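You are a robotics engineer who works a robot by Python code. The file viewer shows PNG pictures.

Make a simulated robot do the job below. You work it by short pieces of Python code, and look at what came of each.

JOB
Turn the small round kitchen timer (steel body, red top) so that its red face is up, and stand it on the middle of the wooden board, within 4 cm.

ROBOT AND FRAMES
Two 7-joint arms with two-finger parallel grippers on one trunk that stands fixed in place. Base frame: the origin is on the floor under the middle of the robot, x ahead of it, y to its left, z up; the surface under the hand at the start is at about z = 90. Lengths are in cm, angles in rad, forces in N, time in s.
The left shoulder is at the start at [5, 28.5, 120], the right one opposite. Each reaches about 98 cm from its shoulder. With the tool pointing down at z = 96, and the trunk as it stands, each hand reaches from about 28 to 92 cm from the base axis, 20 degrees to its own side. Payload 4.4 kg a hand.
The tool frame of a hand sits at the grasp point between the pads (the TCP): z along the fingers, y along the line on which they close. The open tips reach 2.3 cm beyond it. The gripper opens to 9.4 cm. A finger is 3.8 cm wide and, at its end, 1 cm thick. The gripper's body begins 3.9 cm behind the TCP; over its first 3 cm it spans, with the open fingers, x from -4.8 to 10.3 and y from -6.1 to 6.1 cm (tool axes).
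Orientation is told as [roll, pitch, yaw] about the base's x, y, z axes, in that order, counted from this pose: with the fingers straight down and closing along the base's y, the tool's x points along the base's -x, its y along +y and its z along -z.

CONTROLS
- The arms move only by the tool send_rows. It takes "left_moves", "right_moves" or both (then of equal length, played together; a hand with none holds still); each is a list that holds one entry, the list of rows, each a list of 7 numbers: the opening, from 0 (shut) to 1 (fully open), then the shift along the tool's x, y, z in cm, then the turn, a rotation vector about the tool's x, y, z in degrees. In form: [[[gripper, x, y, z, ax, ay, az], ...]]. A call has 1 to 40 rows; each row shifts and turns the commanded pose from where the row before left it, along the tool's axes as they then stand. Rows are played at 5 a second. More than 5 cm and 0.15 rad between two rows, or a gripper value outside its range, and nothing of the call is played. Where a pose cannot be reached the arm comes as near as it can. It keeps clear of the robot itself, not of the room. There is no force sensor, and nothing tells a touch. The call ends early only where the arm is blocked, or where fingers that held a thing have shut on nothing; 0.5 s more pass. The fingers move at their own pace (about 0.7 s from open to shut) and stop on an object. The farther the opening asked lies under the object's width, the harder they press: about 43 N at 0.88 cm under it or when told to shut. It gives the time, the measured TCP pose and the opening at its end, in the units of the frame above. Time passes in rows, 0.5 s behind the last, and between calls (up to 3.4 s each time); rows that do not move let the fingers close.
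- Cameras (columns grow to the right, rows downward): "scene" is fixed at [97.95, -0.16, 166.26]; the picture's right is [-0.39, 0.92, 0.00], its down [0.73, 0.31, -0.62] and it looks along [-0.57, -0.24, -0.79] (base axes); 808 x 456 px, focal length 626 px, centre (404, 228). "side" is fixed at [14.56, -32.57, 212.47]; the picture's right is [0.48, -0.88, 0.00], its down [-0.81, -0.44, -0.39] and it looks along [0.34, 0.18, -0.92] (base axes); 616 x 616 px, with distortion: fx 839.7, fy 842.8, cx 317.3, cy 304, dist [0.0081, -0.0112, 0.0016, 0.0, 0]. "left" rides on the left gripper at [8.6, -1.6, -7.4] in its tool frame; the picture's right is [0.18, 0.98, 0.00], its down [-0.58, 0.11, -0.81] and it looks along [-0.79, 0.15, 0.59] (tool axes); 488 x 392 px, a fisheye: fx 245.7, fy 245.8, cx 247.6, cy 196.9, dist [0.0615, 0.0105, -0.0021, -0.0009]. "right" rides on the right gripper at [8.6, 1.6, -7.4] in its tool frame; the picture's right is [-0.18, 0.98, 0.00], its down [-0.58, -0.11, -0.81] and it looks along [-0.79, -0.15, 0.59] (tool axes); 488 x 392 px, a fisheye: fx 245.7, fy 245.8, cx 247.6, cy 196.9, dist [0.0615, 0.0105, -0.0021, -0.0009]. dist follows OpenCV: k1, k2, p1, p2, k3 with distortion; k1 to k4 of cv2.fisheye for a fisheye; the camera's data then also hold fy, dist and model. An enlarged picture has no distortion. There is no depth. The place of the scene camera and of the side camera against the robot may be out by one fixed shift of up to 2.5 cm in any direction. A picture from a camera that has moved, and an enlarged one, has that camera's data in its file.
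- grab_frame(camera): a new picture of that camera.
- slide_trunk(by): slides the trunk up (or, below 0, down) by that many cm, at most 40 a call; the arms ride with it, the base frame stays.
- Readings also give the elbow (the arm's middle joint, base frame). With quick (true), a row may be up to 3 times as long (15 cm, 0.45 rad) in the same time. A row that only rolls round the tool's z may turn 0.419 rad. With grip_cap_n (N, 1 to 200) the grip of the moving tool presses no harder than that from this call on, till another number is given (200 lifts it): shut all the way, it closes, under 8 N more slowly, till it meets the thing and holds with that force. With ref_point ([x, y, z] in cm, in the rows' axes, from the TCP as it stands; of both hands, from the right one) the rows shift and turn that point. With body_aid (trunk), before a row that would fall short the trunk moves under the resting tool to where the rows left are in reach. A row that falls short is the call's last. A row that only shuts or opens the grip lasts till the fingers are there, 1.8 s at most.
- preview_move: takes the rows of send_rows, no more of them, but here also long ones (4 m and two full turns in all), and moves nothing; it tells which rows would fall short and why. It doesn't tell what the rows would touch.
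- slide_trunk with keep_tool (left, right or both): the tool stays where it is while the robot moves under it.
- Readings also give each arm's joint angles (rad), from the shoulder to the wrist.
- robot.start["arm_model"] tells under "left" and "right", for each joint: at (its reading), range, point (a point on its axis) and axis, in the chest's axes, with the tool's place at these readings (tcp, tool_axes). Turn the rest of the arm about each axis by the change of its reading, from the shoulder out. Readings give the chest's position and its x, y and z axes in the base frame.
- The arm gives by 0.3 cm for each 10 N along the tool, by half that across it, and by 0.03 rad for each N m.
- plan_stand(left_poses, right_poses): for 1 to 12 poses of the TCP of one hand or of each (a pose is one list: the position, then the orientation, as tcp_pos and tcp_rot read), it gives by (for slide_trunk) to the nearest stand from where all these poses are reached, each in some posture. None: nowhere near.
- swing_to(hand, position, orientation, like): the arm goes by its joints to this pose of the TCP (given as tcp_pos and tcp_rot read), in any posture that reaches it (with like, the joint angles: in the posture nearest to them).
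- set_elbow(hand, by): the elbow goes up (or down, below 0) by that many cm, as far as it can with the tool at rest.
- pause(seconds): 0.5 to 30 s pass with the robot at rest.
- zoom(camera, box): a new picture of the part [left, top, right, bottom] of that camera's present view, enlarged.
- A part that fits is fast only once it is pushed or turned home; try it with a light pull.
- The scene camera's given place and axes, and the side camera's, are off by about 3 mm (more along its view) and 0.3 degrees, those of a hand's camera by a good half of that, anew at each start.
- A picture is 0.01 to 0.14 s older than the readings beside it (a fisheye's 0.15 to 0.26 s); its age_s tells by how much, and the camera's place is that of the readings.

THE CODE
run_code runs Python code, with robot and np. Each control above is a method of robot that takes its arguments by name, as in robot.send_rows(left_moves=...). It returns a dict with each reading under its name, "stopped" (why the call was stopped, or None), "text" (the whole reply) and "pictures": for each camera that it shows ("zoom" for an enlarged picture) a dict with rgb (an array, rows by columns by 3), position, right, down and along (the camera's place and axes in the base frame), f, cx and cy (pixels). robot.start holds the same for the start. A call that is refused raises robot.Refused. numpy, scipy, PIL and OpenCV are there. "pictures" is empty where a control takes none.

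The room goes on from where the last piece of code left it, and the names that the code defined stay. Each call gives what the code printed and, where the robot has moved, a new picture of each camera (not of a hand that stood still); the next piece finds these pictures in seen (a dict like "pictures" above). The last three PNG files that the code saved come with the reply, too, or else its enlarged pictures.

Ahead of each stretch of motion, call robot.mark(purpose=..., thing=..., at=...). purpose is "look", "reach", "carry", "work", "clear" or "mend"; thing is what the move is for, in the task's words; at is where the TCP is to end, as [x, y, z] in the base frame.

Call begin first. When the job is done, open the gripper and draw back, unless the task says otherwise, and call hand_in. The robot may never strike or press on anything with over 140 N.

Request:
begin()

```text
The code runs in /workdir/runs/start0.
time_s: 0.0
left_tcp_pos: [43.08, 3.0, 125.72]
left_tcp_rot: [0.001, 0.002, -0.001]
left_gripper_width: 9.39
left_joint angles: [1.74, 0.33, -1.187, 1.904, -1.26, 1.923, -1.48]
left_elbow: [44.62, 40.29, 127.65]
right_tcp_pos: [56.81, -46.68, 121.93]
right_tcp_rot: [0.001, 0.001, 0.0]
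right_gripper_width: 9.4
right_joint angles: [1.578, 1.101, -1.134, 1.677, -1.517, 2.011, -2.553]
right_elbow: [25.57, -64.86, 121.02]
trunk travel left (down, up): [-27.9, 28.4]
chest position: [-0.03, 0.06, 120.04]
chest axes: [[1.0, 0.0, 0.0], [0.0, 1.0, 0.0], [0.0, 0.0, 1.0]]
at 0 s; pictures: scene, right, left, side
```

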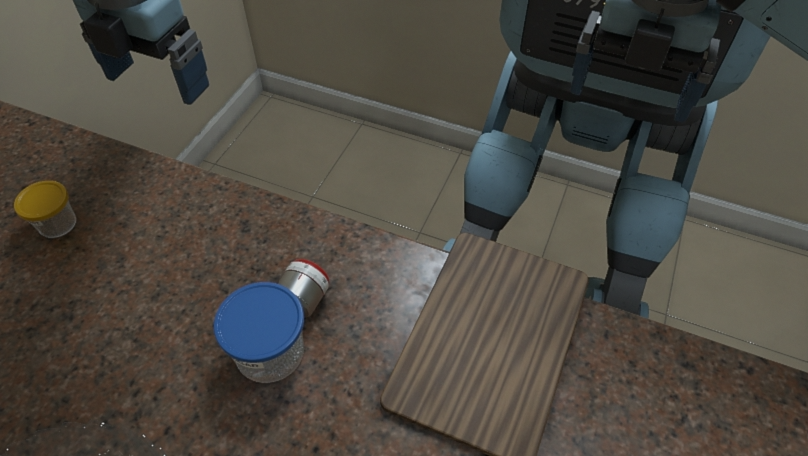

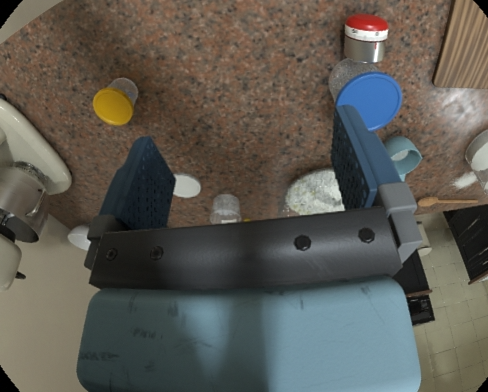

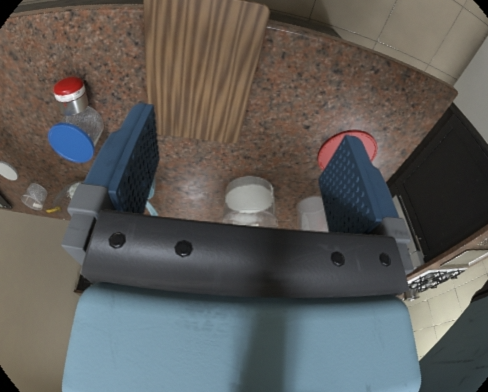

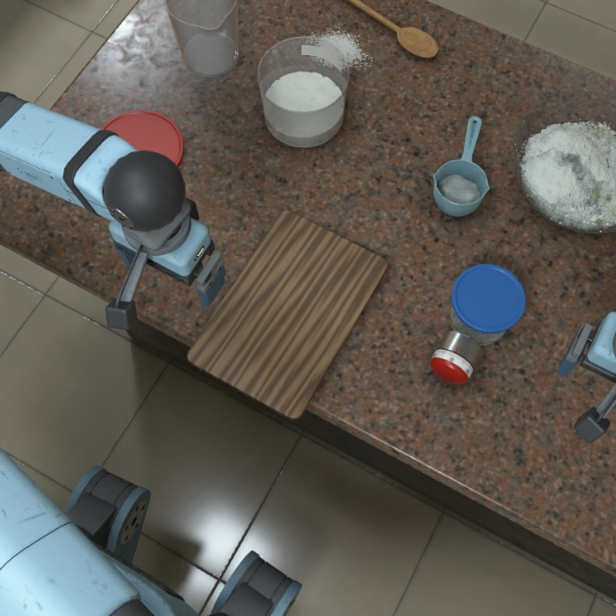

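```python
from PIL import Image
print(robot.start.keys())
for k,v in robot.start['pictures'].items():
    print(k,{a:b for a,b in v.items() if a!='rgb'})
print(robot.start['arm_model'])
z1=robot.zoom(camera='scene',box=[240,235,360,355])
z2=robot.zoom(camera='side',box=[405,290,525,410])
z3=robot.zoom(camera='right',box=[320,0,420,100])
for z in (z1,z2,z3):
    print({a:(b if a!='rgb' else b.shape) for a,b in z['pictures']['zoom'].items()})
```

```text
dict_keys(['stopped', 'text', 'time_s', 'left_tcp_pos', 'left_tcp_rot', 'left_gripper_width', 'left_joint angles', 'left_elbow', 'right_tcp_pos', 'right_tcp_rot', 'right_gripper_width', 'right_joint angles', 'right_elbow', 'trunk travel left (down, up)', 'chest position', 'chest axes', 'pictures', 'arm_model'])
scene {'position': array([ 9.7950e+01, -1.6000e-01,  1.6626e+02]), 'right': array([-0.388 ,  0.9217,  0.    ]), 'down': array([ 0.7266,  0.3059, -0.6152]), 'along': array([-0.567 , -0.2387, -0.7884]), 'f': 626.4, 'cx': 404.0, 'cy': 228.0, 'age_s': 0.103}
right {'position': array([ 48.15, -45.06, 129.42]), 'right': array([0.184 , 0.983 , 0.0011]), 'down': array([ 0.5822, -0.1099,  0.8057]), 'along': array([ 0.7921, -0.1476, -0.5924]), 'f': 245.7, 'cx': 247.6, 'cy': 196.9, 'fy': 245.8, 'dist': array([ 0.0615,  0.0105, -0.0021, -0.0009]), 'model': 'fisheye', 'age_s': 0.178}
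left {'position': array([ 34.38,   1.34, 133.03]), 'right': array([-0.1846,  0.9828,  0.0011]), 'down': array([0.5813, 0.1083, 0.8065]), 'along': array([ 0.7925,  0.1495, -0.5913]), 'f': 245.7, 'cx': 247.6, 'cy': 196.9, 'fy': 245.8, 'dist': array([ 0.0615,  0.0105, -0.0021, -0.0009]), 'model': 'fisheye', 'age_s': 0.228}
side {'position': array([ 14.56, -32.57, 212.47]), 'right': array([ 0.4795, -0.8776,  0.    ]), 'down': array([-0.8096, -0.4423, -0.3859]), 'along': array([ 0.3386,  0.185 , -0.9226]), 'f': 839.7, 'cx': 317.3, 'cy': 304.0, 'fy': 842.8, 'dist': array([ 0.0081, -0.0112,  0.0016,  0.    ,  0.    ]), 'model': 'radial', 'age_s': 0.096}
{'left': {'at': [1.73922, 0.33004, -1.1863, 1.90468, -1.25943, 1.923, -1.47986], 'range': [[-1.15192, 2.96706], [-0.40143, 2.56563], [-2.56563, 2.56563], [0.03491, 2.51327], [-2.86234, 2.86234], [-2.00713, 2.00713], [-3.00197, 3.00197]], 'point': [[5.0, 20.94, 0.0], [5.0, 28.5, 0.0], [16.75, 32.58, 2.0], [44.64, 40.36, 7.5], [45.46, 28.43, 12.49], [43.14, 3.0, 21.87], [43.14, 3.0, 16.37]], 'axis': [[0.0, -1.0, 0.0], [-0.1677, 0.0, 0.9858], [-0.9326, -0.3241, -0.1586], [0.2752, -0.3548, -0.8935], [0.0852, 0.9348, -0.3449], [0.9959, -0.0908, 0.0], [0.0, 0.0, 1.0]], 'slides': [False, False, False, False, False, False, False], 'tcp': [43.14, 3.0, 5.67], 'tool_axes': [[-1.0, -0.0001, 0.0], [-0.0001, 1.0, 0.0], [0.0, 0.0, -1.0]]}, 'right': {'at': [1.57708, 1.102, -1.13411, 1.67761, -1.51739, 2.00992, -2.55307], 'range': [[-1.15192, 2.96706], [-0.40143, 2.56563], [-2.56563, 2.56563], [0.03491, 2.51327], [-2.86234, 2.86234], [-2.00713, 2.00713], [-3.00197, 3.00197]], 'point': [[5.0, -20.94, 0.0], [5.0, -28.5, 0.0], [10.69, -39.74, 0.04], [25.59, -65.15, 0.97], [36.3, -60.41, 6.51], [56.78, -46.75, 18.08], [56.78, -46.75, 12.58]], 'axis':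 [[0.0, -1.0, 0.0], [0.0062, 0.0, -1.0], [0.4519, -0.8921, 0.0028], [-0.383, -0.1911, 0.9038], [0.7529, 0.5022, 0.4253], [-0.5549, 0.8319, -0.0001], [0.0001, 0.0, -1.0]], 'slides': [False, False, False, False, False, False, False], 'tcp': [56.78, -46.75, 1.88], 'tool_axes': [[-1.0, 0.0003, -0.0001], [0.0003, 1.0, 0.0], [0.0001, 0.0, -1.0]]}}
{'position': array([ 9.7950e+01, -1.6000e-01,  1.6626e+02]), 'right': array([-0.388 ,  0.9217,  0.    ]), 'down': array([ 0.7266,  0.3059, -0.6152]), 'along': array([-0.567 , -0.2387, -0.7884]), 'f': 2380.4, 'cx': 799.2, 'cy': -26.6, 'age_s': 0.103, 'rgb': (456, 808, 3)}
{'position': array([ 14.56, -32.57, 212.47]), 'right': array([ 0.4795, -0.8776,  0.    ]), 'down': array([-0.8096, -0.4423, -0.3859]), 'along': array([ 0.3386,  0.185 , -0.9226]), 'f': 4312.6, 'cx': -450.3, 'cy': 72.8, 'age_s': 0.096, 'rgb': (616, 616, 3)}
{'position': array([ 48.15, -45.06, 129.42]), 'right': array([0.184 , 0.983 , 0.0011]), 'down': array([ 0.5822, -0.1099,  0.8057]), 'along': array([ 0.7921, -0.1476, -0.5924]), 'f': 658.5, 'cx': -195.5, 'cy': 765.6, 'age_s': 0.178, 'rgb': (488, 488, 3)}
at 0 s; pictures: 002_zoom.png, 003_zoom.png, 004_zoom.png
```

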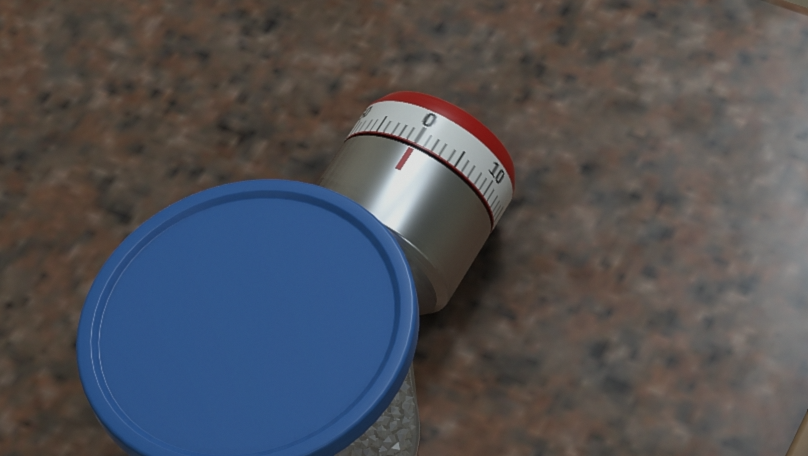

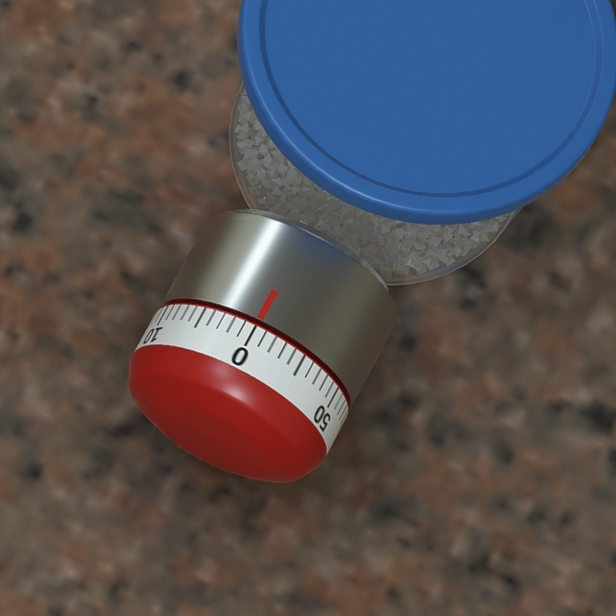

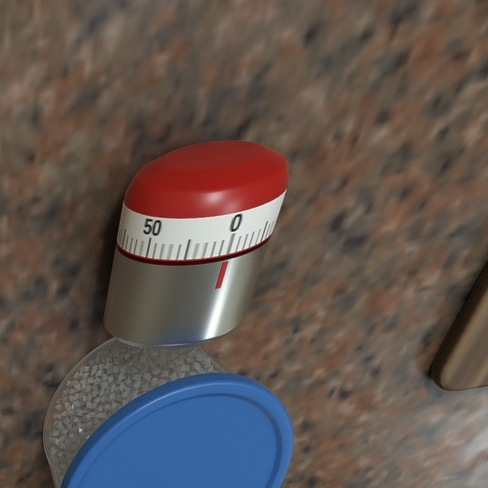

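```python
Z={'scene':z1['pictures']['zoom'],'side':z2['pictures']['zoom'],'right':z3['pictures']['zoom']}
z4=robot.zoom(camera='left',box=[25,65,125,165]); Z['left']=z4['pictures']['zoom']
z5=robot.zoom(camera='left',box=[120,0,290,170]); ZBl=z5['pictures']['zoom']
z6=robot.zoom(camera='side',box=[170,195,410,435]); ZBs=z6['pictures']['zoom']
for z in (z4,z5,z6):
    print({a:(b if a!='rgb' else b.shape) for a,b in z['pictures']['zoom'].items()})
```

```text
{'position': array([ 34.38,   1.34, 133.03]), 'right': array([-0.1846,  0.9828,  0.0011]), 'down': array([0.5813, 0.1083, 0.8065]), 'along': array([ 0.7925,  0.1495, -0.5913]), 'f': 639.1, 'cx': 831.7, 'cy': 534.9, 'age_s': 0.228, 'rgb': (488, 488, 3)}
{'position': array([ 34.38,   1.34, 133.03]), 'right': array([-0.1846,  0.9828,  0.0011]), 'down': array([0.5813, 0.1083, 0.8065]), 'along': array([ 0.7925,  0.1495, -0.5913]), 'f': 510.5, 'cx': 366.3, 'cy': 544.3, 'age_s': 0.228, 'rgb': (488, 488, 3)}
{'position': array([ 14.56, -32.57, 212.47]), 'right': array([ 0.4795, -0.8776,  0.    ]), 'down': array([-0.8096, -0.4423, -0.3859]), 'along': array([ 0.3386,  0.185 , -0.9226]), 'f': 2154.9, 'cx': 378.0, 'cy': 280.1, 'age_s': 0.096, 'rgb': (616, 616, 3)}
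at 0 s; pictures: 005_zoom.png, 006_zoom.png, 007_zoom.png
```

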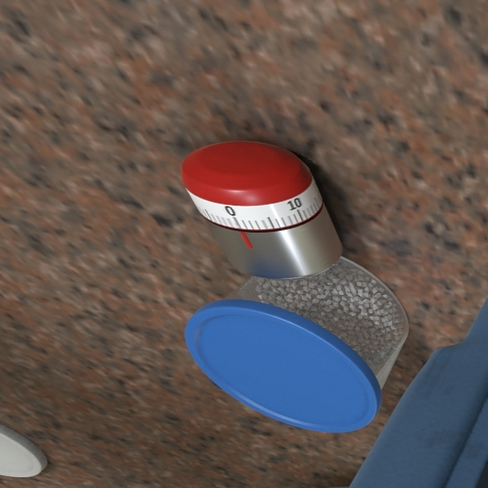

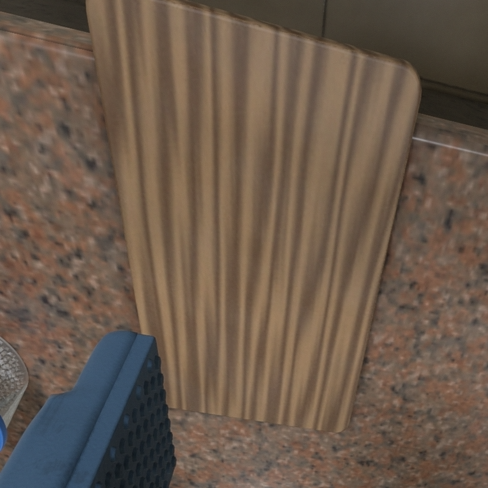

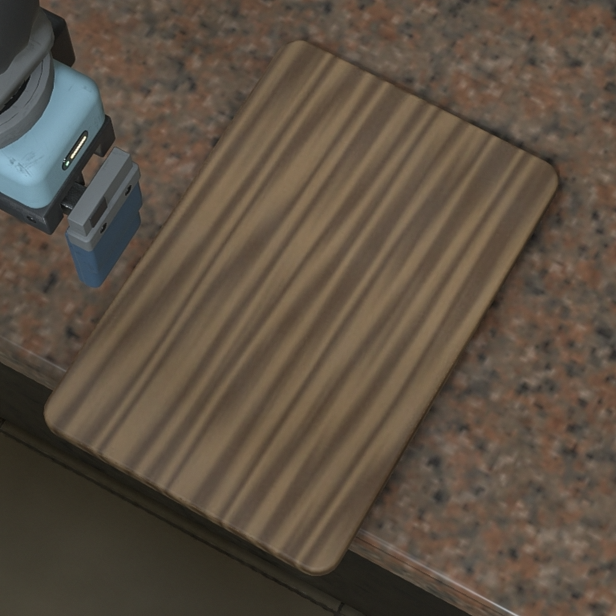

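```python
def ray(c,u,v):
    d=c['along']+c['right']*(u-c['cx'])/c['f']+c['down']*(v-c['cy'])/c.get('fy',c['f'])
    return np.array(c['position'],float),d/np.linalg.norm(d)
def tri(rs):
    A=np.zeros((3,3));b=np.zeros(3)
    for o,d in rs:
        M=np.eye(3)-np.outer(d,d);A+=M;b+=M@o
    p=np.linalg.solve(A,b)
    return p,[round(float(np.linalg.norm(np.cross(p-o,d))),2) for o,d in rs]
def onz(c,u,v,z):
    o,d=ray(c,u,v);return o+d*(z-o[2])/d[2]
def proj(c,P):
    P=np.atleast_2d(P)-c['position']
    z=P@c['along']
    return np.c_[c['cx']+c['f']*(P@c['right'])/z,c['cy']+c.get('fy',c['f'])*(P@c['down'])/z]
np.set_printoptions(precision=2,suppress=True)
F={'tickend':dict(scene=(399,168.5),side=(274,290.5),right=(219,288),left=(250,247)),
'tickstart':dict(scene=(410,149),side=(261,318),right=(224,263),left=(243,232)),
'zero':dict(scene=(429.5,120),side=(239.5,355.5),right=(236,223),left=(231,211)),
'ten':dict(scene=(497,173),side=(153,335),left=(295,204)),
'fifty':dict(side=(322,417),right=(152,227)),
'lid':dict(scene=(245,326),side=(435,38),left=(284,366))}
for k,f in F.items():
    for cams in (('scene','side'),('left','right'),tuple(f)):
        if all(c in f for c in cams):
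            print(k,cams,*tri([ray(Z[c],*f[c]) for c in cams]))
for uv in [(294,36),(564,171),(323,581),(38,420)]:
    print(onz(ZBs,*uv,92))
for uv in [(349,433),(423,63)]:
    print(onz(ZBl,*uv,92))
```

```text
tickend ('scene', 'side') [ 61.15 -30.75  96.51] [0.07, 0.07]
tickend ('left', 'right') [ 61.74 -29.48  95.97] [0.22, 0.22]
tickend ('scene', 'side', 'right', 'left') [ 61.41 -30.15  96.43] [0.64, 0.58, 0.56, 0.85]
tickstart ('scene', 'side') [ 60.25 -30.79  96.46] [0.08, 0.08]
tickstart ('left', 'right') [ 60.86 -29.5   95.84] [0.22, 0.22]
tickstart ('scene', 'side', 'right', 'left') [ 60.52 -30.19  96.34] [0.69, 0.58, 0.57, 0.88]
zero ('scene', 'side') [ 58.92 -30.73  96.5 ] [0.08, 0.08]
zero ('left', 'right') [ 59.52 -29.45  95.88] [0.19, 0.19]
zero ('scene', 'side', 'right', 'left') [ 59.19 -30.14  96.38] [0.68, 0.58, 0.55, 0.87]
ten ('scene', 'side') [ 58.98 -28.23  94.65] [0.07, 0.07]
ten ('scene', 'side', 'left') [ 59.2  -27.88  94.09] [0.68, 0.27, 0.89]
fifty ('side', 'right') [ 58.28 -33.43  97.63] [0.35, 0.35]
lid ('scene', 'side') [ 69.53 -31.55  98.55] [0.02, 0.02]
lid ('scene', 'side', 'left') [ 69.66 -31.34  97.71] [0.66, 0.29, 0.79]
[70.98  4.34 92.  ]
[ 70.72 -15.01  92.  ]
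[ 40.88 -14.6   92.  ]
[41.3  4.9 92. ]
[70.32  6.29 92.  ]
[41.18  6.09 92.  ]
at 0 s; pictures: none, as the robot has not moved
```

```python
import cv2
OFF=np.array([0.6,1.28,-0.6])
def fix(c):
    c=dict(c);c['position']=np.array(c['position'])+OFF;return c
ZZ=dict(Z);ZZ['scene']=fix(Z['scene']);ZZ['side']=fix(Z['side'])
def circ(c,a,r,n=90):
    a=np.array(a,float);a/=np.linalg.norm(a)
    u=np.cross(a,[0.1,1,0.02]);u/=np.linalg.norm(u);v=np.cross(a,u)
    t=np.linspace(0,2*np.pi,n)
    return np.array(c)+r*(np.outer(np.cos(t),u)+np.outer(np.sin(t),v))
from scipy.optimize import least_squares
# ring between dial and body (dark line), base rim
ring=dict(scene=[(350,137),(370,132),(400,137),(430,151),(460,175),(483,203),(493,225)],
 side=[(166,300),(190,299),(220,304),(260,319),(300,343),(330,371),(348,398)],
 right=[(120,251),(150,262),(185,265),(220,259),(250,249),(270,237)],
 left=[(213,222),(240,231),(270,232),(300,225),(320,210)])
top=dict(scene=[(375,103),(400,101),(440,111),(480,138),(505,168),(513,190)],
 side=[(140,347),(170,344),(210,353),(250,371),(290,399),(320,432),(327,452)],
 right=[(126,206),(150,215),(190,218),(230,213),(265,203),(285,191)],
 left=[(190,190),(215,201),(250,205),(285,200),(308,186)])
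base=dict(side=[(228,211),(260,213),(300,226),(340,250),(375,277),(393,298)],right=[(108,333),(135,342),(170,345),(205,341),(228,333)],left=[(255,276),(285,279),(315,274),(338,262)])
def res(p):
    c=np.array([p[0],p[1],p[2]]);a=np.array([np.cos(p[3]),np.sin(p[3]),0])
    out=[]
    for D,s,r in ((ring,0,p[4]),(top,p[5],p[4]),(base,p[6],p[7])):
        for k,pts in D.items():
            uv=proj(ZZ[k],circ(c+a*s,a,r,1500))
            for q in pts: out.append(np.min(np.linalg.norm(uv-q,axis=1)))
    return np.array(out)
s=least_squares(res,[60.6,-29.4,93,0,3,-1.4,3.7,2.9],diff_step=1e-4,x_scale=[1,1,1,.1,1,1,1,1]);print(s.x,np.abs(s.fun).mean(),s.x[3])
lid=dict(scene=[(78,345),(105,260),(180,197),(270,179),(350,200),(405,250),(419,310),(400,385),(360,440)],
 side=[(238,40),(262,115),(320,182),(400,217),(460,222),(530,200),(590,145)],
 right=[(90,432),(150,387),(220,374),(275,393),(294,440)],
 left=[(185,335),(205,305),(240,299),(300,314),(360,355),(382,400),(360,428),(320,431),(250,408),(200,367)])
def res2(p):
    out=[]
    for k,pts in lid.items():
        uv=proj(ZZ[k],circ(p[:3],[0,0,1],p[3],2500))
        for q in pts: out.append(np.min(np.linalg.norm(uv-q,axis=1)))
    return np.array(out)
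s2=least_squares(res2,[70.1,-30.3,98,5.3],diff_step=1e-4);print(s2.x,np.abs(s2.fun).mean())
p=s.x;c=p[:3];a=np.array([np.cos(p[3]),np.sin(p[3]),0])
for k in ('scene','side','right'):
    im=ZZ[k]['rgb'].copy()
    for ss,r in ((0,p[4]),(p[5],p[4]),(p[6],p[7]),(-2.6,2.3)):
        cv2.polylines(im,[proj(ZZ[k],circ(c+a*ss,a,r)).astype(np.int32)],False,(0,255,0),1)
    cv2.polylines(im,[proj(ZZ[k],circ(s2.x[:3],[0,0,1],s2.x[3])).astype(np.int32)],False,(255,255,0),1)
    cv2.polylines(im,[proj(ZZ[k],circ([*s2.x[:2],90],[0,0,1],4.8)).astype(np.int32)],False,(255,255,0),1)
    Image.fromarray(im).save(f'ov_{k}.png')
```

```text
[ 60.73 -29.78  92.93  -0.01   3.06  -1.55   3.17   3.01] 2.565478788519427 -0.014372973576767499
[ 70.01 -30.18  97.84   5.55] 2.7555926405681737
at 0 s; pictures: ov_scene.png, ov_side.png, ov_right.png
```

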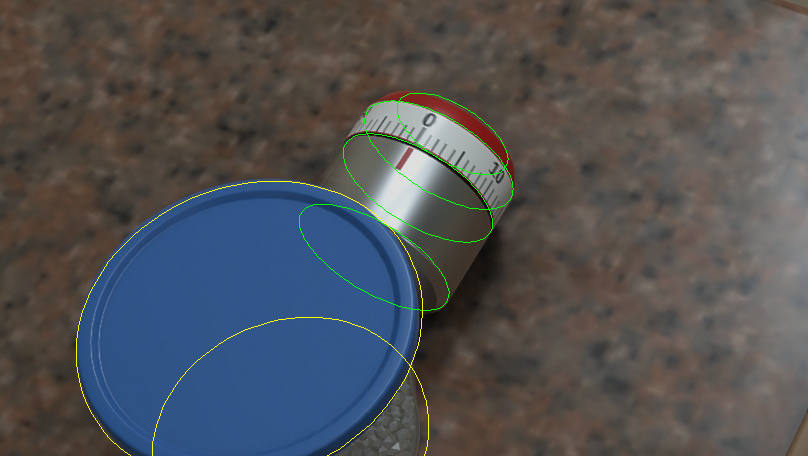

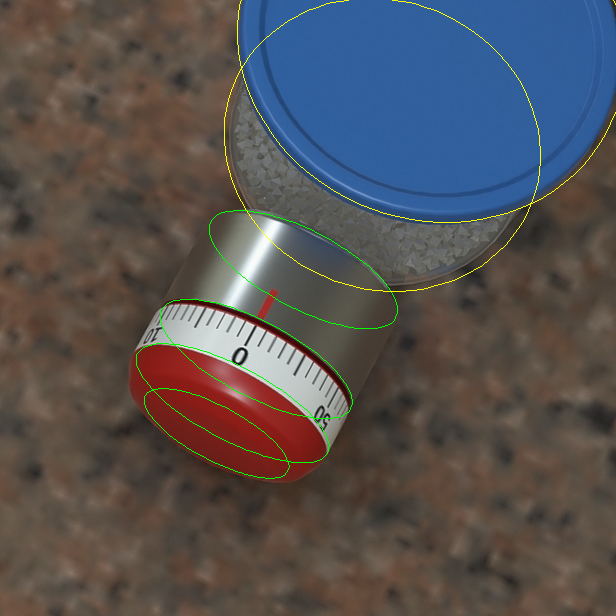

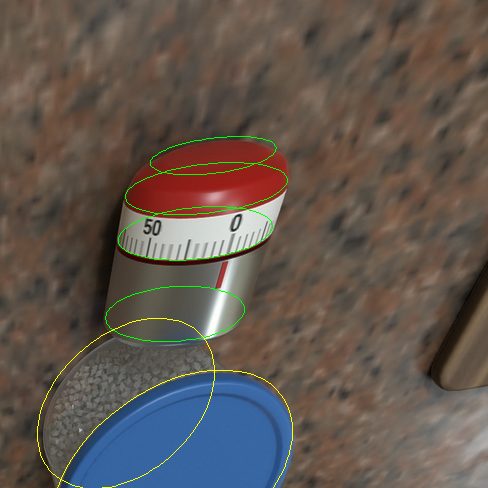

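```python
z7=robot.zoom(camera='scene',box=[370,222,600,456]); ZBc=z7['pictures']['zoom']
z8=robot.zoom(camera='scene',box=[60,0,230,115]); ZG=z8['pictures']['zoom']
z9=robot.zoom(camera='side',box=[90,190,240,340]); ZG2=z9['pictures']['zoom']
for z in (z7,z8,z9):
    print({a:(b if a!='rgb' else b.shape) for a,b in z['pictures']['zoom'].items()})
```

```text
{'position': array([ 97.95,  -0.16, 166.26]), 'right': array([-0.39,  0.92,  0.  ]), 'down': array([ 0.73,  0.31, -0.62]), 'along': array([-0.57, -0.24, -0.79]), 'f': 1220.7, 'cx': 246.2, 'cy': 11.7, 'age_s': 0.103, 'rgb': (456, 808, 3)}
{'position': array([ 97.95,  -0.16, 166.26]), 'right': array([-0.39,  0.92,  0.  ]), 'down': array([ 0.73,  0.31, -0.62]), 'along': array([-0.57, -0.24, -0.79]), 'f': 2483.9, 'cx': 1431.0, 'cy': 904.1, 'age_s': 0.103, 'rgb': (456, 808, 3)}
{'position': array([ 14.56, -32.57, 212.47]), 'right': array([ 0.48, -0.88,  0.  ]), 'down': array([-0.81, -0.44, -0.39]), 'along': array([ 0.34,  0.18, -0.92]), 'f': 3448.7, 'cx': 933.4, 'cy': 467.7, 'age_s': 0.096, 'rgb': (616, 616, 3)}
at 0 s; pictures: 008_zoom.png, 009_zoom.png, 010_zoom.png
```

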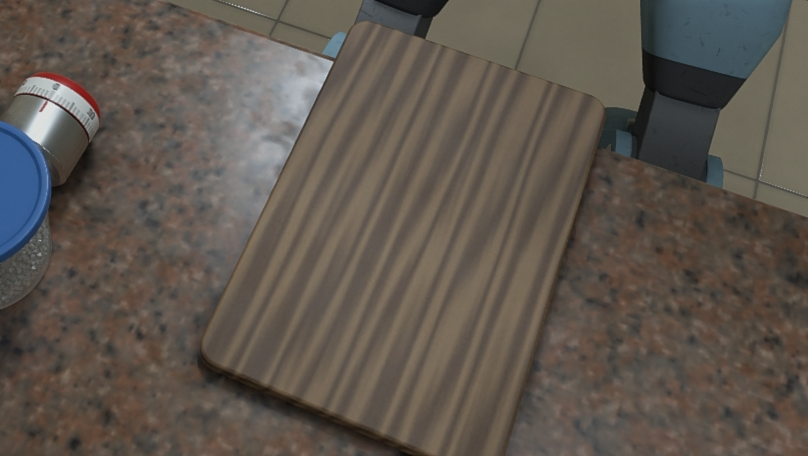

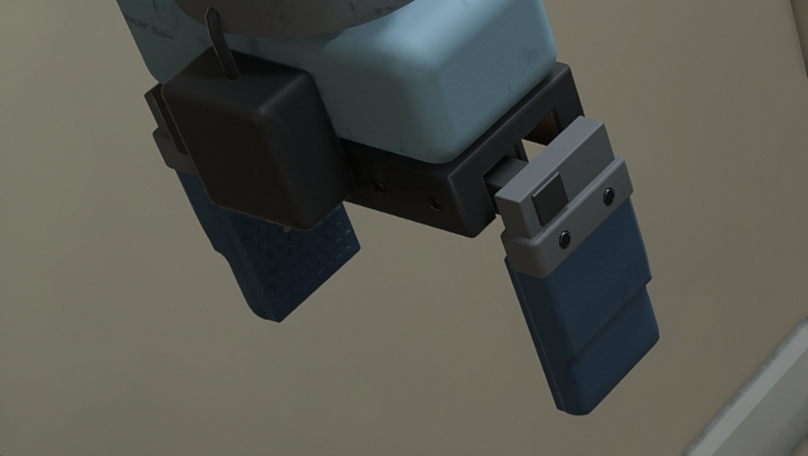

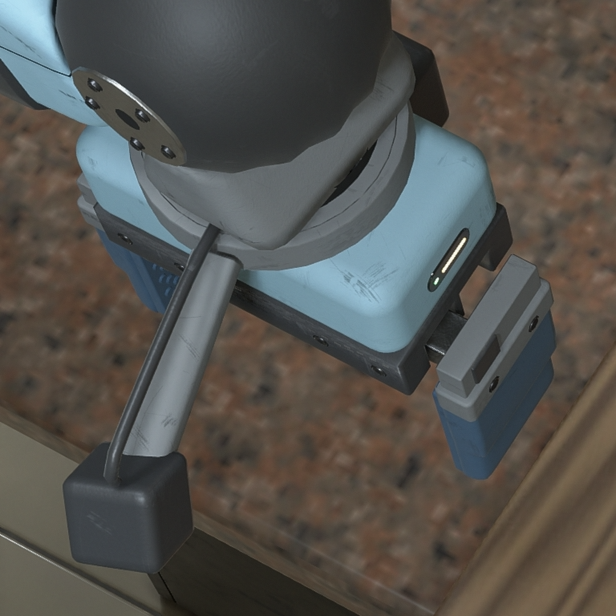

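```python
from scipy.ndimage import gaussian_filter
def projg(c,P):
    P=np.atleast_2d(P)-c['position']
    x=P@c['right'];y=P@c['down'];z=P@c['along']
    m=c.get('model')
    if m=='fisheye':
        r=np.hypot(x,y);th=np.arctan2(r,z);k=c['dist']
        td=th*(1+k[0]*th**2+k[1]*th**4+k[2]*th**6+k[3]*th**8)
        X=x/r*td;Y=y/r*td
    else:
        X=x/z;Y=y/z
        if m=='radial':
            k1,k2,p1,p2,k3=c['dist'];r2=X*X+Y*Y;g=1+k1*r2+k2*r2**2+k3*r2**3
            X,Y=X*g+2*p1*X*Y+p2*(r2+2*X*X),Y*g+p1*(r2+2*Y*Y)+2*p2*X*Y
    return np.c_[c['cx']+c['f']*X,c['cy']+c.get('fy',c['f'])*Y]
def ortho(c,x0,x1,y0,y1,z,st=0.08):
    xs,ys=np.meshgrid(np.arange(x0,x1,st),np.arange(y0,y1,st),indexing='ij')
    uv=projg(c,np.c_[xs.ravel(),ys.ravel(),np.full(xs.size,z)]).astype(np.float32)-0.5
    return cv2.remap(c['rgb'],uv[:,0].reshape(xs.shape),uv[:,1].reshape(xs.shape),cv2.INTER_LINEAR)
def hp(im):
    g=im.astype(np.float32).mean(2);return gaussian_filter(g,1.5)-gaussian_filter(g,12)
def match(c1,c2,box,z,m=25,st=0.08):
    a=hp(ortho(c1,*box,z));b=hp(ortho(c2,*box,z))
    r=cv2.matchTemplate(a,b[m:-m,m:-m],cv2.TM_CCOEFF_NORMED)
    i,j=np.unravel_index(r.argmax(),r.shape);return round((i-m)*st,2),round((j-m)*st,2),round(float(r.max()),2),round(float(r[m,m]),2)
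S=robot.start['pictures']
print('counter scene/side raw')
for z in np.arange(90,91.3,0.15): print(round(z,2),match(ZBc,ZBs,(48,64,-25,-16),z,m=10),match(S['scene'],S['side'],(48,58,-45,-35),z,m=10))
print('board scene/side raw')
for z in np.arange(91.3,92.8,0.15): print(round(z,2),match(ZBc,ZBs,(44,68,-13,3),z,m=10))
print('counter left/right')
for z in np.arange(89.4,90.7,0.15): print(round(z,2),match(S['left'],S['right'],(57,72,-24,-15),z,m=10))
```

```text
counter scene/side raw
90.0 (np.float64(-0.24), np.float64(-0.24), 0.57, 0.29) (np.float64(-0.16), np.float64(-0.32), 0.9, 0.4)
90.15 (np.float64(-0.08), np.float64(-0.16), 0.57, 0.44) (np.float64(0.0), np.float64(-0.24), 0.9, 0.59)
90.3 (np.float64(0.08), np.float64(-0.16), 0.56, 0.51) (np.float64(0.16), np.float64(-0.16), 0.89, 0.66)
90.45 (np.float64(0.16), np.float64(-0.08), 0.56, 0.45) (np.float64(0.24), np.float64(-0.16), 0.89, 0.57)
90.6 (np.float64(0.32), np.float64(0.0), 0.55, 0.31) (np.float64(0.4), np.float64(-0.08), 0.9, 0.36)
90.75 (np.float64(0.48), np.float64(0.0), 0.55, 0.15) (np.float64(0.56), np.float64(0.0), 0.9, 0.14)
90.9 (np.float64(0.56), np.float64(0.08), 0.54, 0.03) (np.float64(0.64), np.float64(0.08), 0.9, -0.02)
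91.05 (np.float64(0.72), np.float64(0.16), 0.54, -0.02) (np.float64(0.8), np.float64(0.16), 0.91, -0.1)
91.2 (np.float64(0.8), np.float64(0.24), 0.52, -0.03) (np.float64(0.8), np.float64(0.24), 0.82, -0.11)
board scene/side raw
91.3 (np.float64(-0.56), np.float64(-0.16), 0.99, 0.62)
91.45 (np.float64(0.0), np.float64(-0.16), 0.99, 0.78)
91.6 (np.float64(-0.16), np.float64(-0.08), 0.99, 0.9)
91.75 (np.float64(0.4), np.float64(-0.08), 0.99, 0.97)
91.9 (np.float64(0.24), np.float64(0.0), 0.99, 0.99)
92.05 (np.float64(0.72), np.float64(0.0), 0.99, 0.96)
92.2 (np.float64(0.56), np.float64(0.08), 0.99, 0.87)
92.35 (np.float64(0.8), np.float64(0.08), 0.98, 0.74)
92.5 (np.float64(0.8), np.float64(0.16), 0.99, 0.57)
92.65 (np.float64(0.64), np.float64(0.24), 0.98, 0.38)
counter left/right
89.4 (np.float64(-0.32), np.float64(-0.32), 0.82, 0.2)
89.55 (np.float64(-0.4), np.float64(-0.16), 0.81, 0.3)
89.7 (np.float64(-0.4), np.float64(0.0), 0.8, 0.31)
89.85 (np.float64(-0.48), np.float64(0.16), 0.8, 0.24)
90.0 (np.float64(-0.48), np.float64(0.32), 0.78, 0.11)
90.15 (np.float64(-0.56), np.float64(0.48), 0.77, -0.01)
90.3 (np.float64(-0.56), np.float64(0.64), 0.75, -0.07)
90.45 (np.float64(-0.64), np.float64(0.8), 0.74, -0.08)
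90.6 (np.float64(-0.64), np.float64(0.8), 0.61, -0.07)
at 0 s; pictures: none, as the robot has not moved
```

```python
from scipy.spatial.transform import Rotation as Rot
C0={k:(fix(v) if k in('scene','side') else dict(v)) for k,v in S.items()}
def subpix(r):
    i,j=np.unravel_index(r.argmax(),r.shape)
    if i in(0,r.shape[0]-1) or j in (0,r.shape[1]-1): return None
    di=(r[i-1,j]-r[i+1,j])/(2*(r[i-1,j]-2*r[i,j]+r[i+1,j]));dj=(r[i,j-1]-r[i,j+1])/(2*(r[i,j-1]-2*r[i,j]+r[i,j+1]))
    return i+di,j+dj,r.max()
obs=[] # counter points
for x in np.arange(50,84,4.):
    for y in np.arange(-60,25,4.):
        h=3;m=16
        uv=projg(C0['side'],[x,y,89.8])[0]
        if not(20<uv[0]<596 and 20<uv[1]<596): continue
        t=hp(ortho(C0['side'],x-h-m*.08,x+h+m*.08-1e-6,y-h-m*.08,y+h+m*.08-1e-6,89.8))[m:-m,m:-m]
        o={'side':uv}
        for k in('scene','left','right'):
            u=projg(C0[k],[x,y,89.8])[0];H,W=C0[k]['rgb'].shape[:2]
            if not(18<u[0]<W-18 and 18<u[1]<H-18): continue
            a_=hp(ortho(C0[k],x-h-m*.08,x+h+m*.08-1e-6,y-h-m*.08,y+h+m*.08-1e-6,89.8))
            q=subpix(cv2.matchTemplate(a_,t,cv2.TM_CCOEFF_NORMED))
            if q and q[2]>0.72:
                o[k]=projg(C0[k],[x+(q[0]-m)*.08,y+(q[1]-m)*.08,89.8])[0]
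        if len(o)>1 and not(38<x<75 and -17<y<10) and np.hypot(x-70,y+30)>10 and np.hypot(x-61,y+30)>7: obs.append(((x,y),o))
print(len(obs),{k:sum(k in o for _,o in obs) for k in C0})
names=['scene','side','left','right']
def adj(c,k,p):
    i=names.index(k);R=Rot.from_rotvec(p[6*i+3:6*i+6]).as_matrix();c=dict(c)
    c['position']=np.array(c['position'])+p[6*i:6*i+3]+(p[24:27] if i<2 else 0)
    for a_ in('right','down','along'): c[a_]=R@c[a_]
    return c
FF={k:v for k,v in F.items() if k in('tickend','tickstart','zero','ten')}
def resb(p):
    cs={k:adj(S[k],k,p) for k in names};cz={k:adj(Z[k],k,p) for k in names}
    out=[]
    for i in range(4):
        out+=list(p[6*i:6*i+3]/(0.25 if i<2 else 0.14));out+=list(p[6*i+3:6*i+6]/np.radians(0.25 if i<2 else 0.16))
    out+=list(p[24:27]/1.5);out.append((p[27]-90)/0.3)
    n=28
    for _,o in obs:
        P=[p[n],p[n+1],p[27]];n+=2
        for k,uv in o.items(): out+=list((projg(cs[k],P)[0]-uv)/0.4)
    for f in FF.values():
        P=p[n:n+3];n+=3
        for k,uv in f.items(): out+=list((projg(cz[k],P)[0]-uv)/1.2)
    return np.array(out)
p0=np.r_[np.zeros(24),OFF,89.9,np.ravel([q for q,_ in obs]),[61.7,-29.5,96,60.8,-29.5,96,59.5,-29.5,96,59.5,-27,94]]
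sb=least_squares(resb,p0,loss='soft_l1');PB=sb.x
print(PB[:24].reshape(4,6)*[1,1,1,57.3,57.3,57.3],PB[24:28],PB[-12:].reshape(4,3),np.sqrt(np.mean(sb.fun**2)))
```

```text
70 {'scene': 35, 'right': 20, 'left': 50, 'side': 70}
[[ 0.   -0.02 -0.02  0.14  0.01  0.08]
 [ 0.01  0.05  0.01 -0.13 -0.05  0.26]
 [ 0.14 -0.    0.02 -0.05 -0.11  0.04]
 [-0.16 -0.01  0.02  0.01  0.02 -0.02]] [ 0.52  1.25 -0.48 89.77] [[ 61.77 -29.44  96.05]
 [ 60.87 -29.47  95.98]
 [ 59.53 -29.42  96.01]
 [ 59.59 -26.93  94.16]] 0.19226728187388137
at 0 s; pictures: none, as the robot has not moved
```

```python
ZZ={k:adj(Z[k],k,PB) for k in names}
s=least_squares(res,s.x,diff_step=1e-4,x_scale=[1,1,1,.1,1,1,1,1]);print(s.x,np.abs(s.fun).mean(),s.x[3])
s2=least_squares(res2,s2.x,diff_step=1e-4);print(s2.x,np.abs(s2.fun).mean())
Bc=adj(ZBc,'scene',PB);Bs=adj(ZBs,'side',PB);Bl=adj(ZBl,'left',PB)
for z in np.arange(90.8,92.1,0.1): print(round(z,2),match(Bc,Bs,(44,68,-12,5),z,m=10)[3],match(Bl,Bs,(44,68,-10,5),z,m=10)[3],match(Bl,Bc,(44,68,-10,5),z,m=10)[3])
ims=[ortho(c,36,76,-19,11,91.35) for c in (Bc,Bs,Bl)]
Image.fromarray(np.hstack(ims)).save('orth.png')
```

```text
[ 60.71 -29.76  92.99  -0.02   3.11  -1.57   3.12   3.17] 1.0760154093612115 -0.018805666901555045
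[ 70.03 -30.12  97.95   5.55] 2.589765938765997
90.8 0.95 0.99 0.98
90.9 0.99 1.0 0.98
91.0 1.0 0.99 0.98
91.1 0.99 0.95 0.99
91.2 0.95 0.9 0.99
91.3 0.89 0.84 0.99
91.4 0.82 0.75 0.99
91.5 0.72 0.66 0.98
91.6 0.61 0.55 0.98
91.7 0.49 0.44 0.98
91.8 0.36 0.32 0.97
91.9 0.23 0.21 0.97
92.0 0.1 0.09 0.96
at 0 s; pictures: orth.png
```

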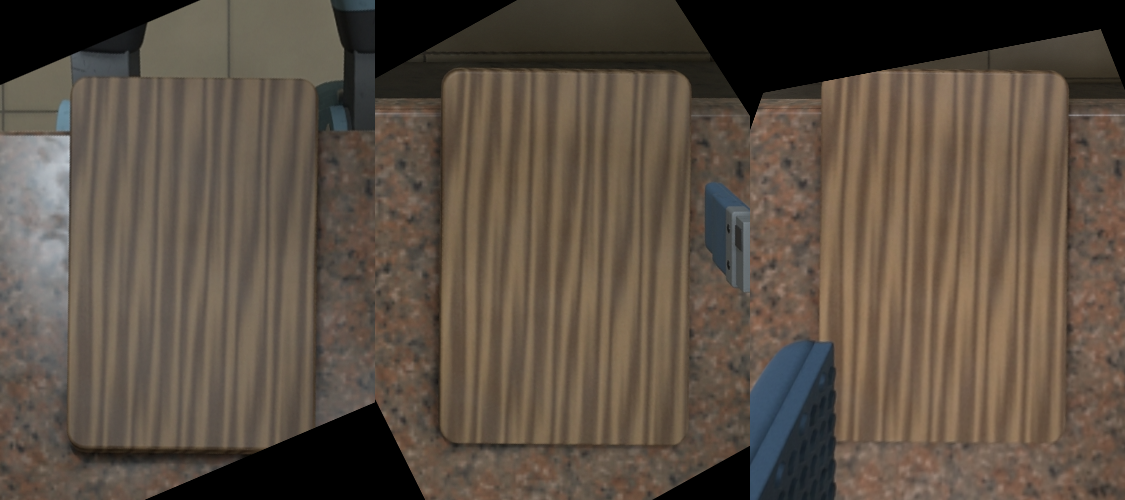

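```python
from scipy.spatial.transform import Slerp
R0=np.diag([-1.,1,-1])
def Rof(rpy): return Rot.from_euler('xyz',rpy).as_matrix()@R0
def rpyof(R): return Rot.from_matrix(R@R0.T).as_euler('xyz')
Ry=lambda d:Rot.from_euler('y',d,degrees=True).as_matrix()
Rz=lambda d:Rot.from_euler('z',d,degrees=True).as_matrix()
def rows_from(p,R,poses,g):
    rows=[]
    for i,(q,Q) in enumerate(poses):
        gi=g[i] if hasattr(g,'__len__') else g
        rows.append([float(gi),*map(float,R.T@(np.array(q)-p)),*map(float,Rot.from_matrix(R.T@Q).as_rotvec(degrees=True))]);p,R=np.array(q),Q
    return rows
sm=lambda t:(lambda u:u*u*(3-2*u))(np.clip(t,0,1))
def bez(P,t):
    P=[np.array(q,float) for q in P]
    while len(P)>1:P=[(1-t)*a+t*b for a,b in zip(P,P[1:])]
    return P[0]
def slerp(A,B,t): return Slerp([0,1],Rot.from_matrix([A,B]))(float(np.clip(t,0,1))).as_matrix()
def path(P,A,B,n,t0=0,t1=1): return [(bez(P,sm(i/n)),slerp(A,B,sm((i/n-t0)/(t1-t0)))) for i in range(1,n+1)]
TH=38;yaw=-0.9
Rg=Rz(yaw)@Ry(-TH)@R0
pg=np.array([60.6,-29.76,93.65]);ppre=pg-9*Rg[:,2]
pS=np.array(robot.start['right_tcp_pos']);RS=Rof(robot.start['right_tcp_rot'])
print(Rg,ppre)
for dy in (-30,-45,-60,-90):
    Rp=Rz(dy)@Ry(90-TH)@R0;pp=np.array([56.8,-3.6,94.7])
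    poses=path([pS,ppre],RS,Rg,6)+[(pg,Rg),(pg+[-2,0,7],Rg)]+path([pg+[-2,0,7],pp+[0,0,7]],Rg,Rp,14)+[(pp,Rp),(pp-8*Rp[:,2],Rp)]
    r=robot.preview_move(right_moves=[rows_from(pS,RS,poses,1)])
    print(dy,Rp[:,2],r['text'])
```

```text
[[-0.79  0.02  0.62]
 [ 0.01  1.   -0.01]
 [-0.62  0.   -0.79]] [ 55.06 -29.67 100.74]
-30 [-0.68  0.39 -0.62] every row is in reach
-45 [-0.56  0.56 -0.62] every row is in reach
-60 [-0.39  0.68 -0.62] every row is in reach
-90 [-0.    0.79 -0.62] every row is in reach
at 0 s; pictures: scene, side
```

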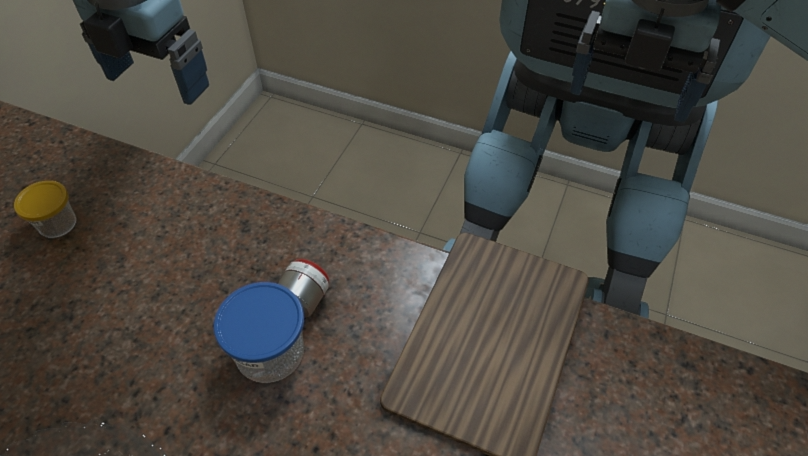

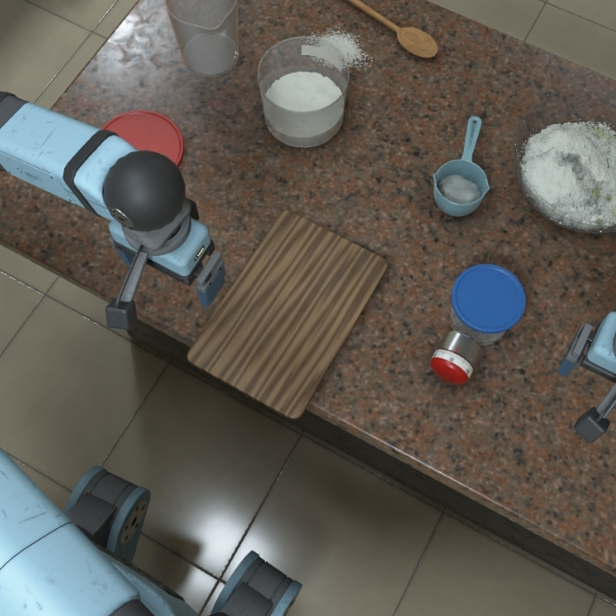

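```python
M=robot.start['arm_model']['right'];ch=np.array(robot.start['chest position'])
def fk(q):
    R=np.eye(3);t=np.zeros(3);pts=[]
    for i in range(7):
        pt=np.array(M['point'][i]);ax=np.array(M['axis'][i]);pts.append(R@pt+t+ch)
        Ri=Rot.from_rotvec(ax/np.linalg.norm(ax)*(q[i]-M['at'][i])).as_matrix()
        t=R@(pt-Ri@pt)+t;R=R@Ri
    return R@np.array(M['tcp'])+t+ch,R@np.array(M['tool_axes']).T,pts
lo,hi=np.array(M['range']).T
def ik(p,R,q0):
    def f(q):
        a,B,_=fk(q);return np.r_[a-p,30*Rot.from_matrix(B.T@R).as_rotvec(),0.5*(q-q0)]
    return least_squares(f,np.clip(q0,lo+1e-4,hi-1e-4),bounds=(lo,hi)).x
q=np.array(M['at'])
for P_,R_ in path([pS,ppre],RS,Rg,8)+[(pg,Rg)]: q=ik(P_,R_,q)
print(q,fk(q)[2][3],fk(q)[2][5]);qg=q
for dy in (-30,-45,-60,-90):
    q=qg;Rp=Rz(dy)@Ry(90-TH)@R0
    for P_,R_ in path([pg+[-2,0,7],pp+[0,0,7]],Rg,Rp,10)+[(pp,Rp)]: q=ik(P_,R_,q)
    print(dy,q,fk(q)[2][3],fk(q)[2][5])
poses=path([pS,ppre-8*Rg[:,2]+[2,0,0],ppre],RS,Rg,13,0,0.95)
rows=rows_from(pS,RS,poses,1);A=np.array(rows);print(np.linalg.norm(A[:,1:4],axis=1),np.linalg.norm(A[:,4:],axis=1))
print(robot.preview_move(right_moves=[rows])['text'])
```

```text
[ 1.1   0.98 -1.35  2.   -2.48  1.2  -1.99] [ 27.49 -62.19 109.01] [ 50.63 -29.6  106.42]
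-30 [ 1.08  0.31 -1.17  1.32 -1.17  1.76 -1.6 ] [ 41.15 -39.69 101.8 ] [ 67.86  -9.98 104.67]
-45 [ 1.03  0.38 -1.11  1.42 -1.21  1.58 -1.4 ] [ 39.34 -42.34 100.21] [ 65.83 -12.63 104.67]
-60 [ 0.96  0.44 -1.06  1.54 -1.29  1.39 -1.19] [ 37.36 -44.68  98.7 ] [ 63.18 -14.66 104.67]
-90 [ 0.84  0.52 -0.98  1.76 -1.64  1.07 -0.67] [ 33.52 -47.77  95.97] [ 56.8  -16.37 104.67]
[0.77 2.09 3.03 3.55 3.7  3.53 3.14 2.62 2.07 1.55 1.09 0.67 0.24] [0.71 1.96 2.98 3.75 4.27 4.56 4.6  4.4  3.96 3.27 2.35 1.18 0.09]
every row is in reach
at 0 s; pictures: scene, side
```

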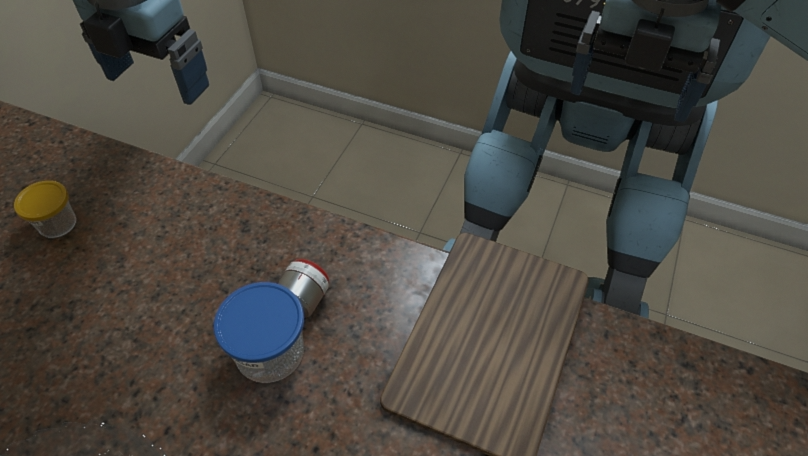

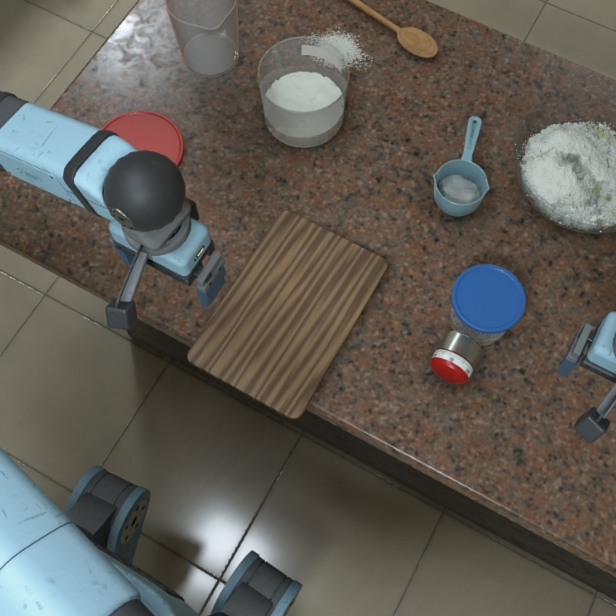

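```python
robot.mark(purpose='reach',thing='kitchen timer',at=[float(v) for v in pg])
r=robot.send_rows(right_moves=[rows]);print(r['text'])
cur=(ppre.copy(),Rg.copy())
```

```text
time_s: 3.1
left_tcp_pos: [43.07, 3.0, 125.72]
left_tcp_rot: [0.001, 0.002, -0.001]
left_gripper_width: 9.39
left_joint angles: [1.738, 0.33, -1.187, 1.906, -1.26, 1.923, -1.48]
left_elbow: [44.62, 40.29, 127.65]
right_tcp_pos: [54.94, -29.61, 100.72]
right_tcp_rot: [0.002, -0.66, -0.014]
right_gripper_width: 9.4
right_joint angles: [1.229, 1.077, -1.363, 2.204, -2.363, 1.312, -1.944]
right_elbow: [25.61, -64.58, 113.22]
right joints allow a turn about the tool's z of: [5.76, -1.222]
trunk travel left (down, up): [-27.9, 28.4]
chest position: [-0.04, 0.05, 120.09]
chest axes: [[1.0, 0.0, 0.0001], [0.0, 1.0, 0.0001], [-0.0001, -0.0001, 1.0]]
at 3 s; pictures: scene, right, side
```

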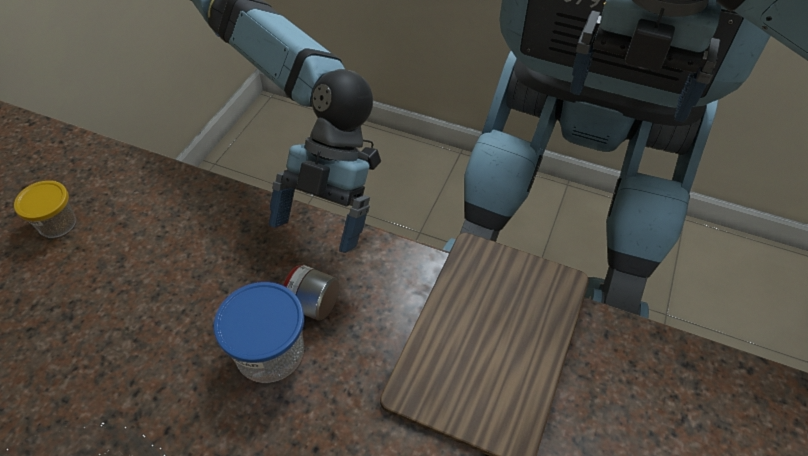

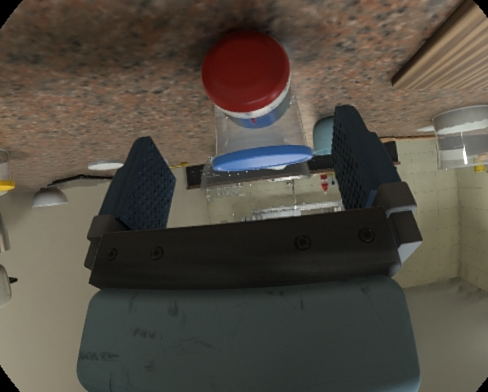

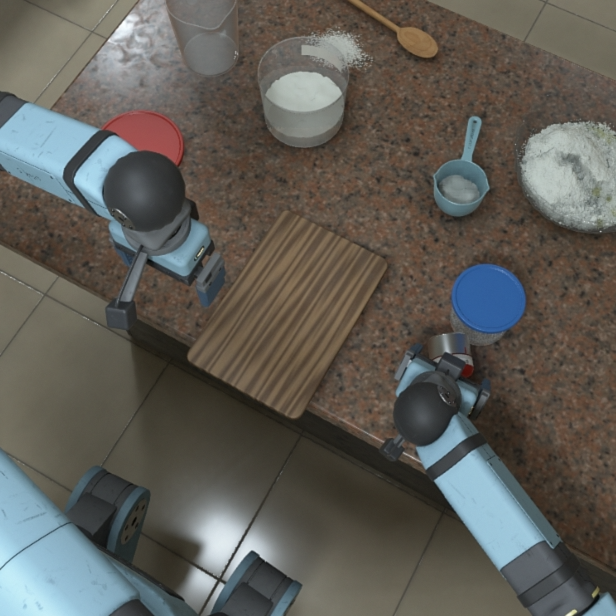

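```python
Z2={}
for k,b in (('scene',[240,235,360,355]),('side',[395,290,515,410]),('right',[170,10,330,170])):
    z=robot.zoom(camera=k,box=b);Z2[k]=z['pictures']['zoom'];print(z['text'][:200],{a:(b if a!='rgb' else b.shape) for a,b in Z2[k].items()})
```

```text
3.80 times; it has an f, cx and cy of its own {'position': array([ 97.95,  -0.16, 166.26]), 'right': array([-0.39,  0.92,  0.  ]), 'down': array([ 0.73,  0.31, -0.62]), 'along': array([-0.57, -0.24, -0.79]), 'f': 2380.4, 'cx': 799.2, 'cy': -26.6, 'age_s': 0.047, 'rgb': (456, 808, 3)}
5.13 times; it has an f, cx and cy of its own {'position': array([ 14.56, -32.57, 212.47]), 'right': array([ 0.48, -0.88,  0.  ]), 'down': array([-0.81, -0.44, -0.39]), 'along': array([ 0.34,  0.18, -0.92]), 'f': 4309.7, 'cx': -398.6, 'cy': 73.0, 'age_s': 0.107, 'rgb': (616, 616, 3)}
2.40 times; it has an f, cx and cy of its own {'position': array([ 43.78, -27.95, 101.33]), 'right': array([0.16, 0.98, 0.11]), 'down': array([-0.04, -0.11,  0.99]), 'along': array([ 0.99, -0.16,  0.02]), 'f': 590.3, 'cx': 236.1, 'cy': 552.5, 'age_s': 0.155, 'rgb': (488, 488, 3)}
at 3 s; pictures: 020_zoom.png, 021_zoom.png, 022_zoom.png
```

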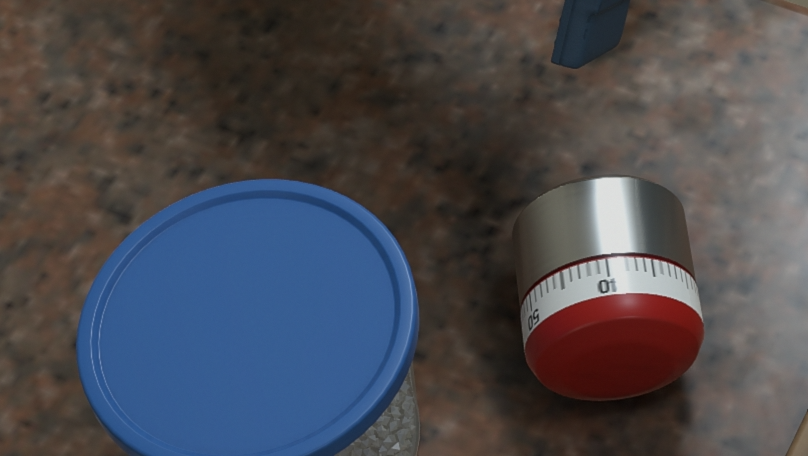

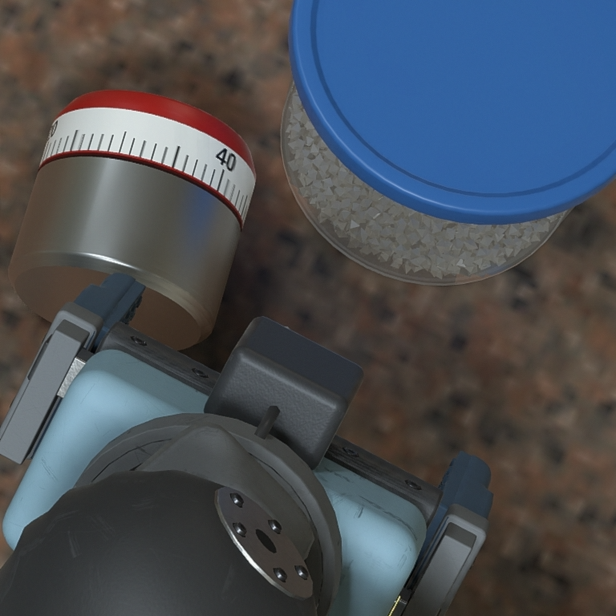

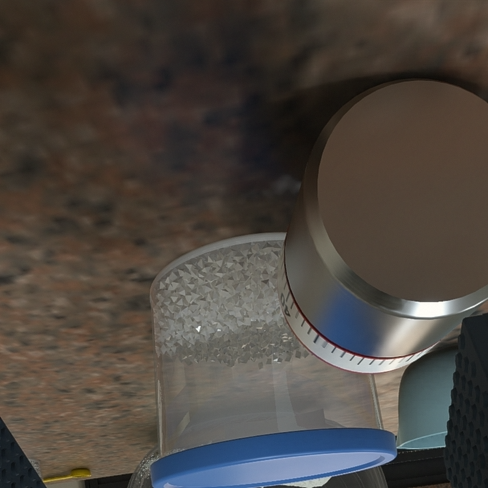

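```python
Z3={}
for k,b in (('scene',[270,250,390,370]),('side',[365,280,485,400]),('left',[45,60,165,180])):
    z=robot.zoom(camera=k,box=b);Z3[k]=z['pictures']['zoom'];print({a:b for a,b in z.items() if a!='pictures'})
```

```text
{'stopped': None, 'text': '3.80 times; it has an f, cx and cy of its own', '3.80 times; it has an f, cx and cy of its own': ''}
{'stopped': None, 'text': '5.13 times; it has an f, cx and cy of its own', '5.13 times; it has an f, cx and cy of its own': ''}
{'stopped': None, 'text': '2.53 times; it has an f, cx and cy of its own', '2.53 times; it has an f, cx and cy of its own': ''}
at 3 s; pictures: 023_zoom.png, 024_zoom.png, 025_zoom.png
```

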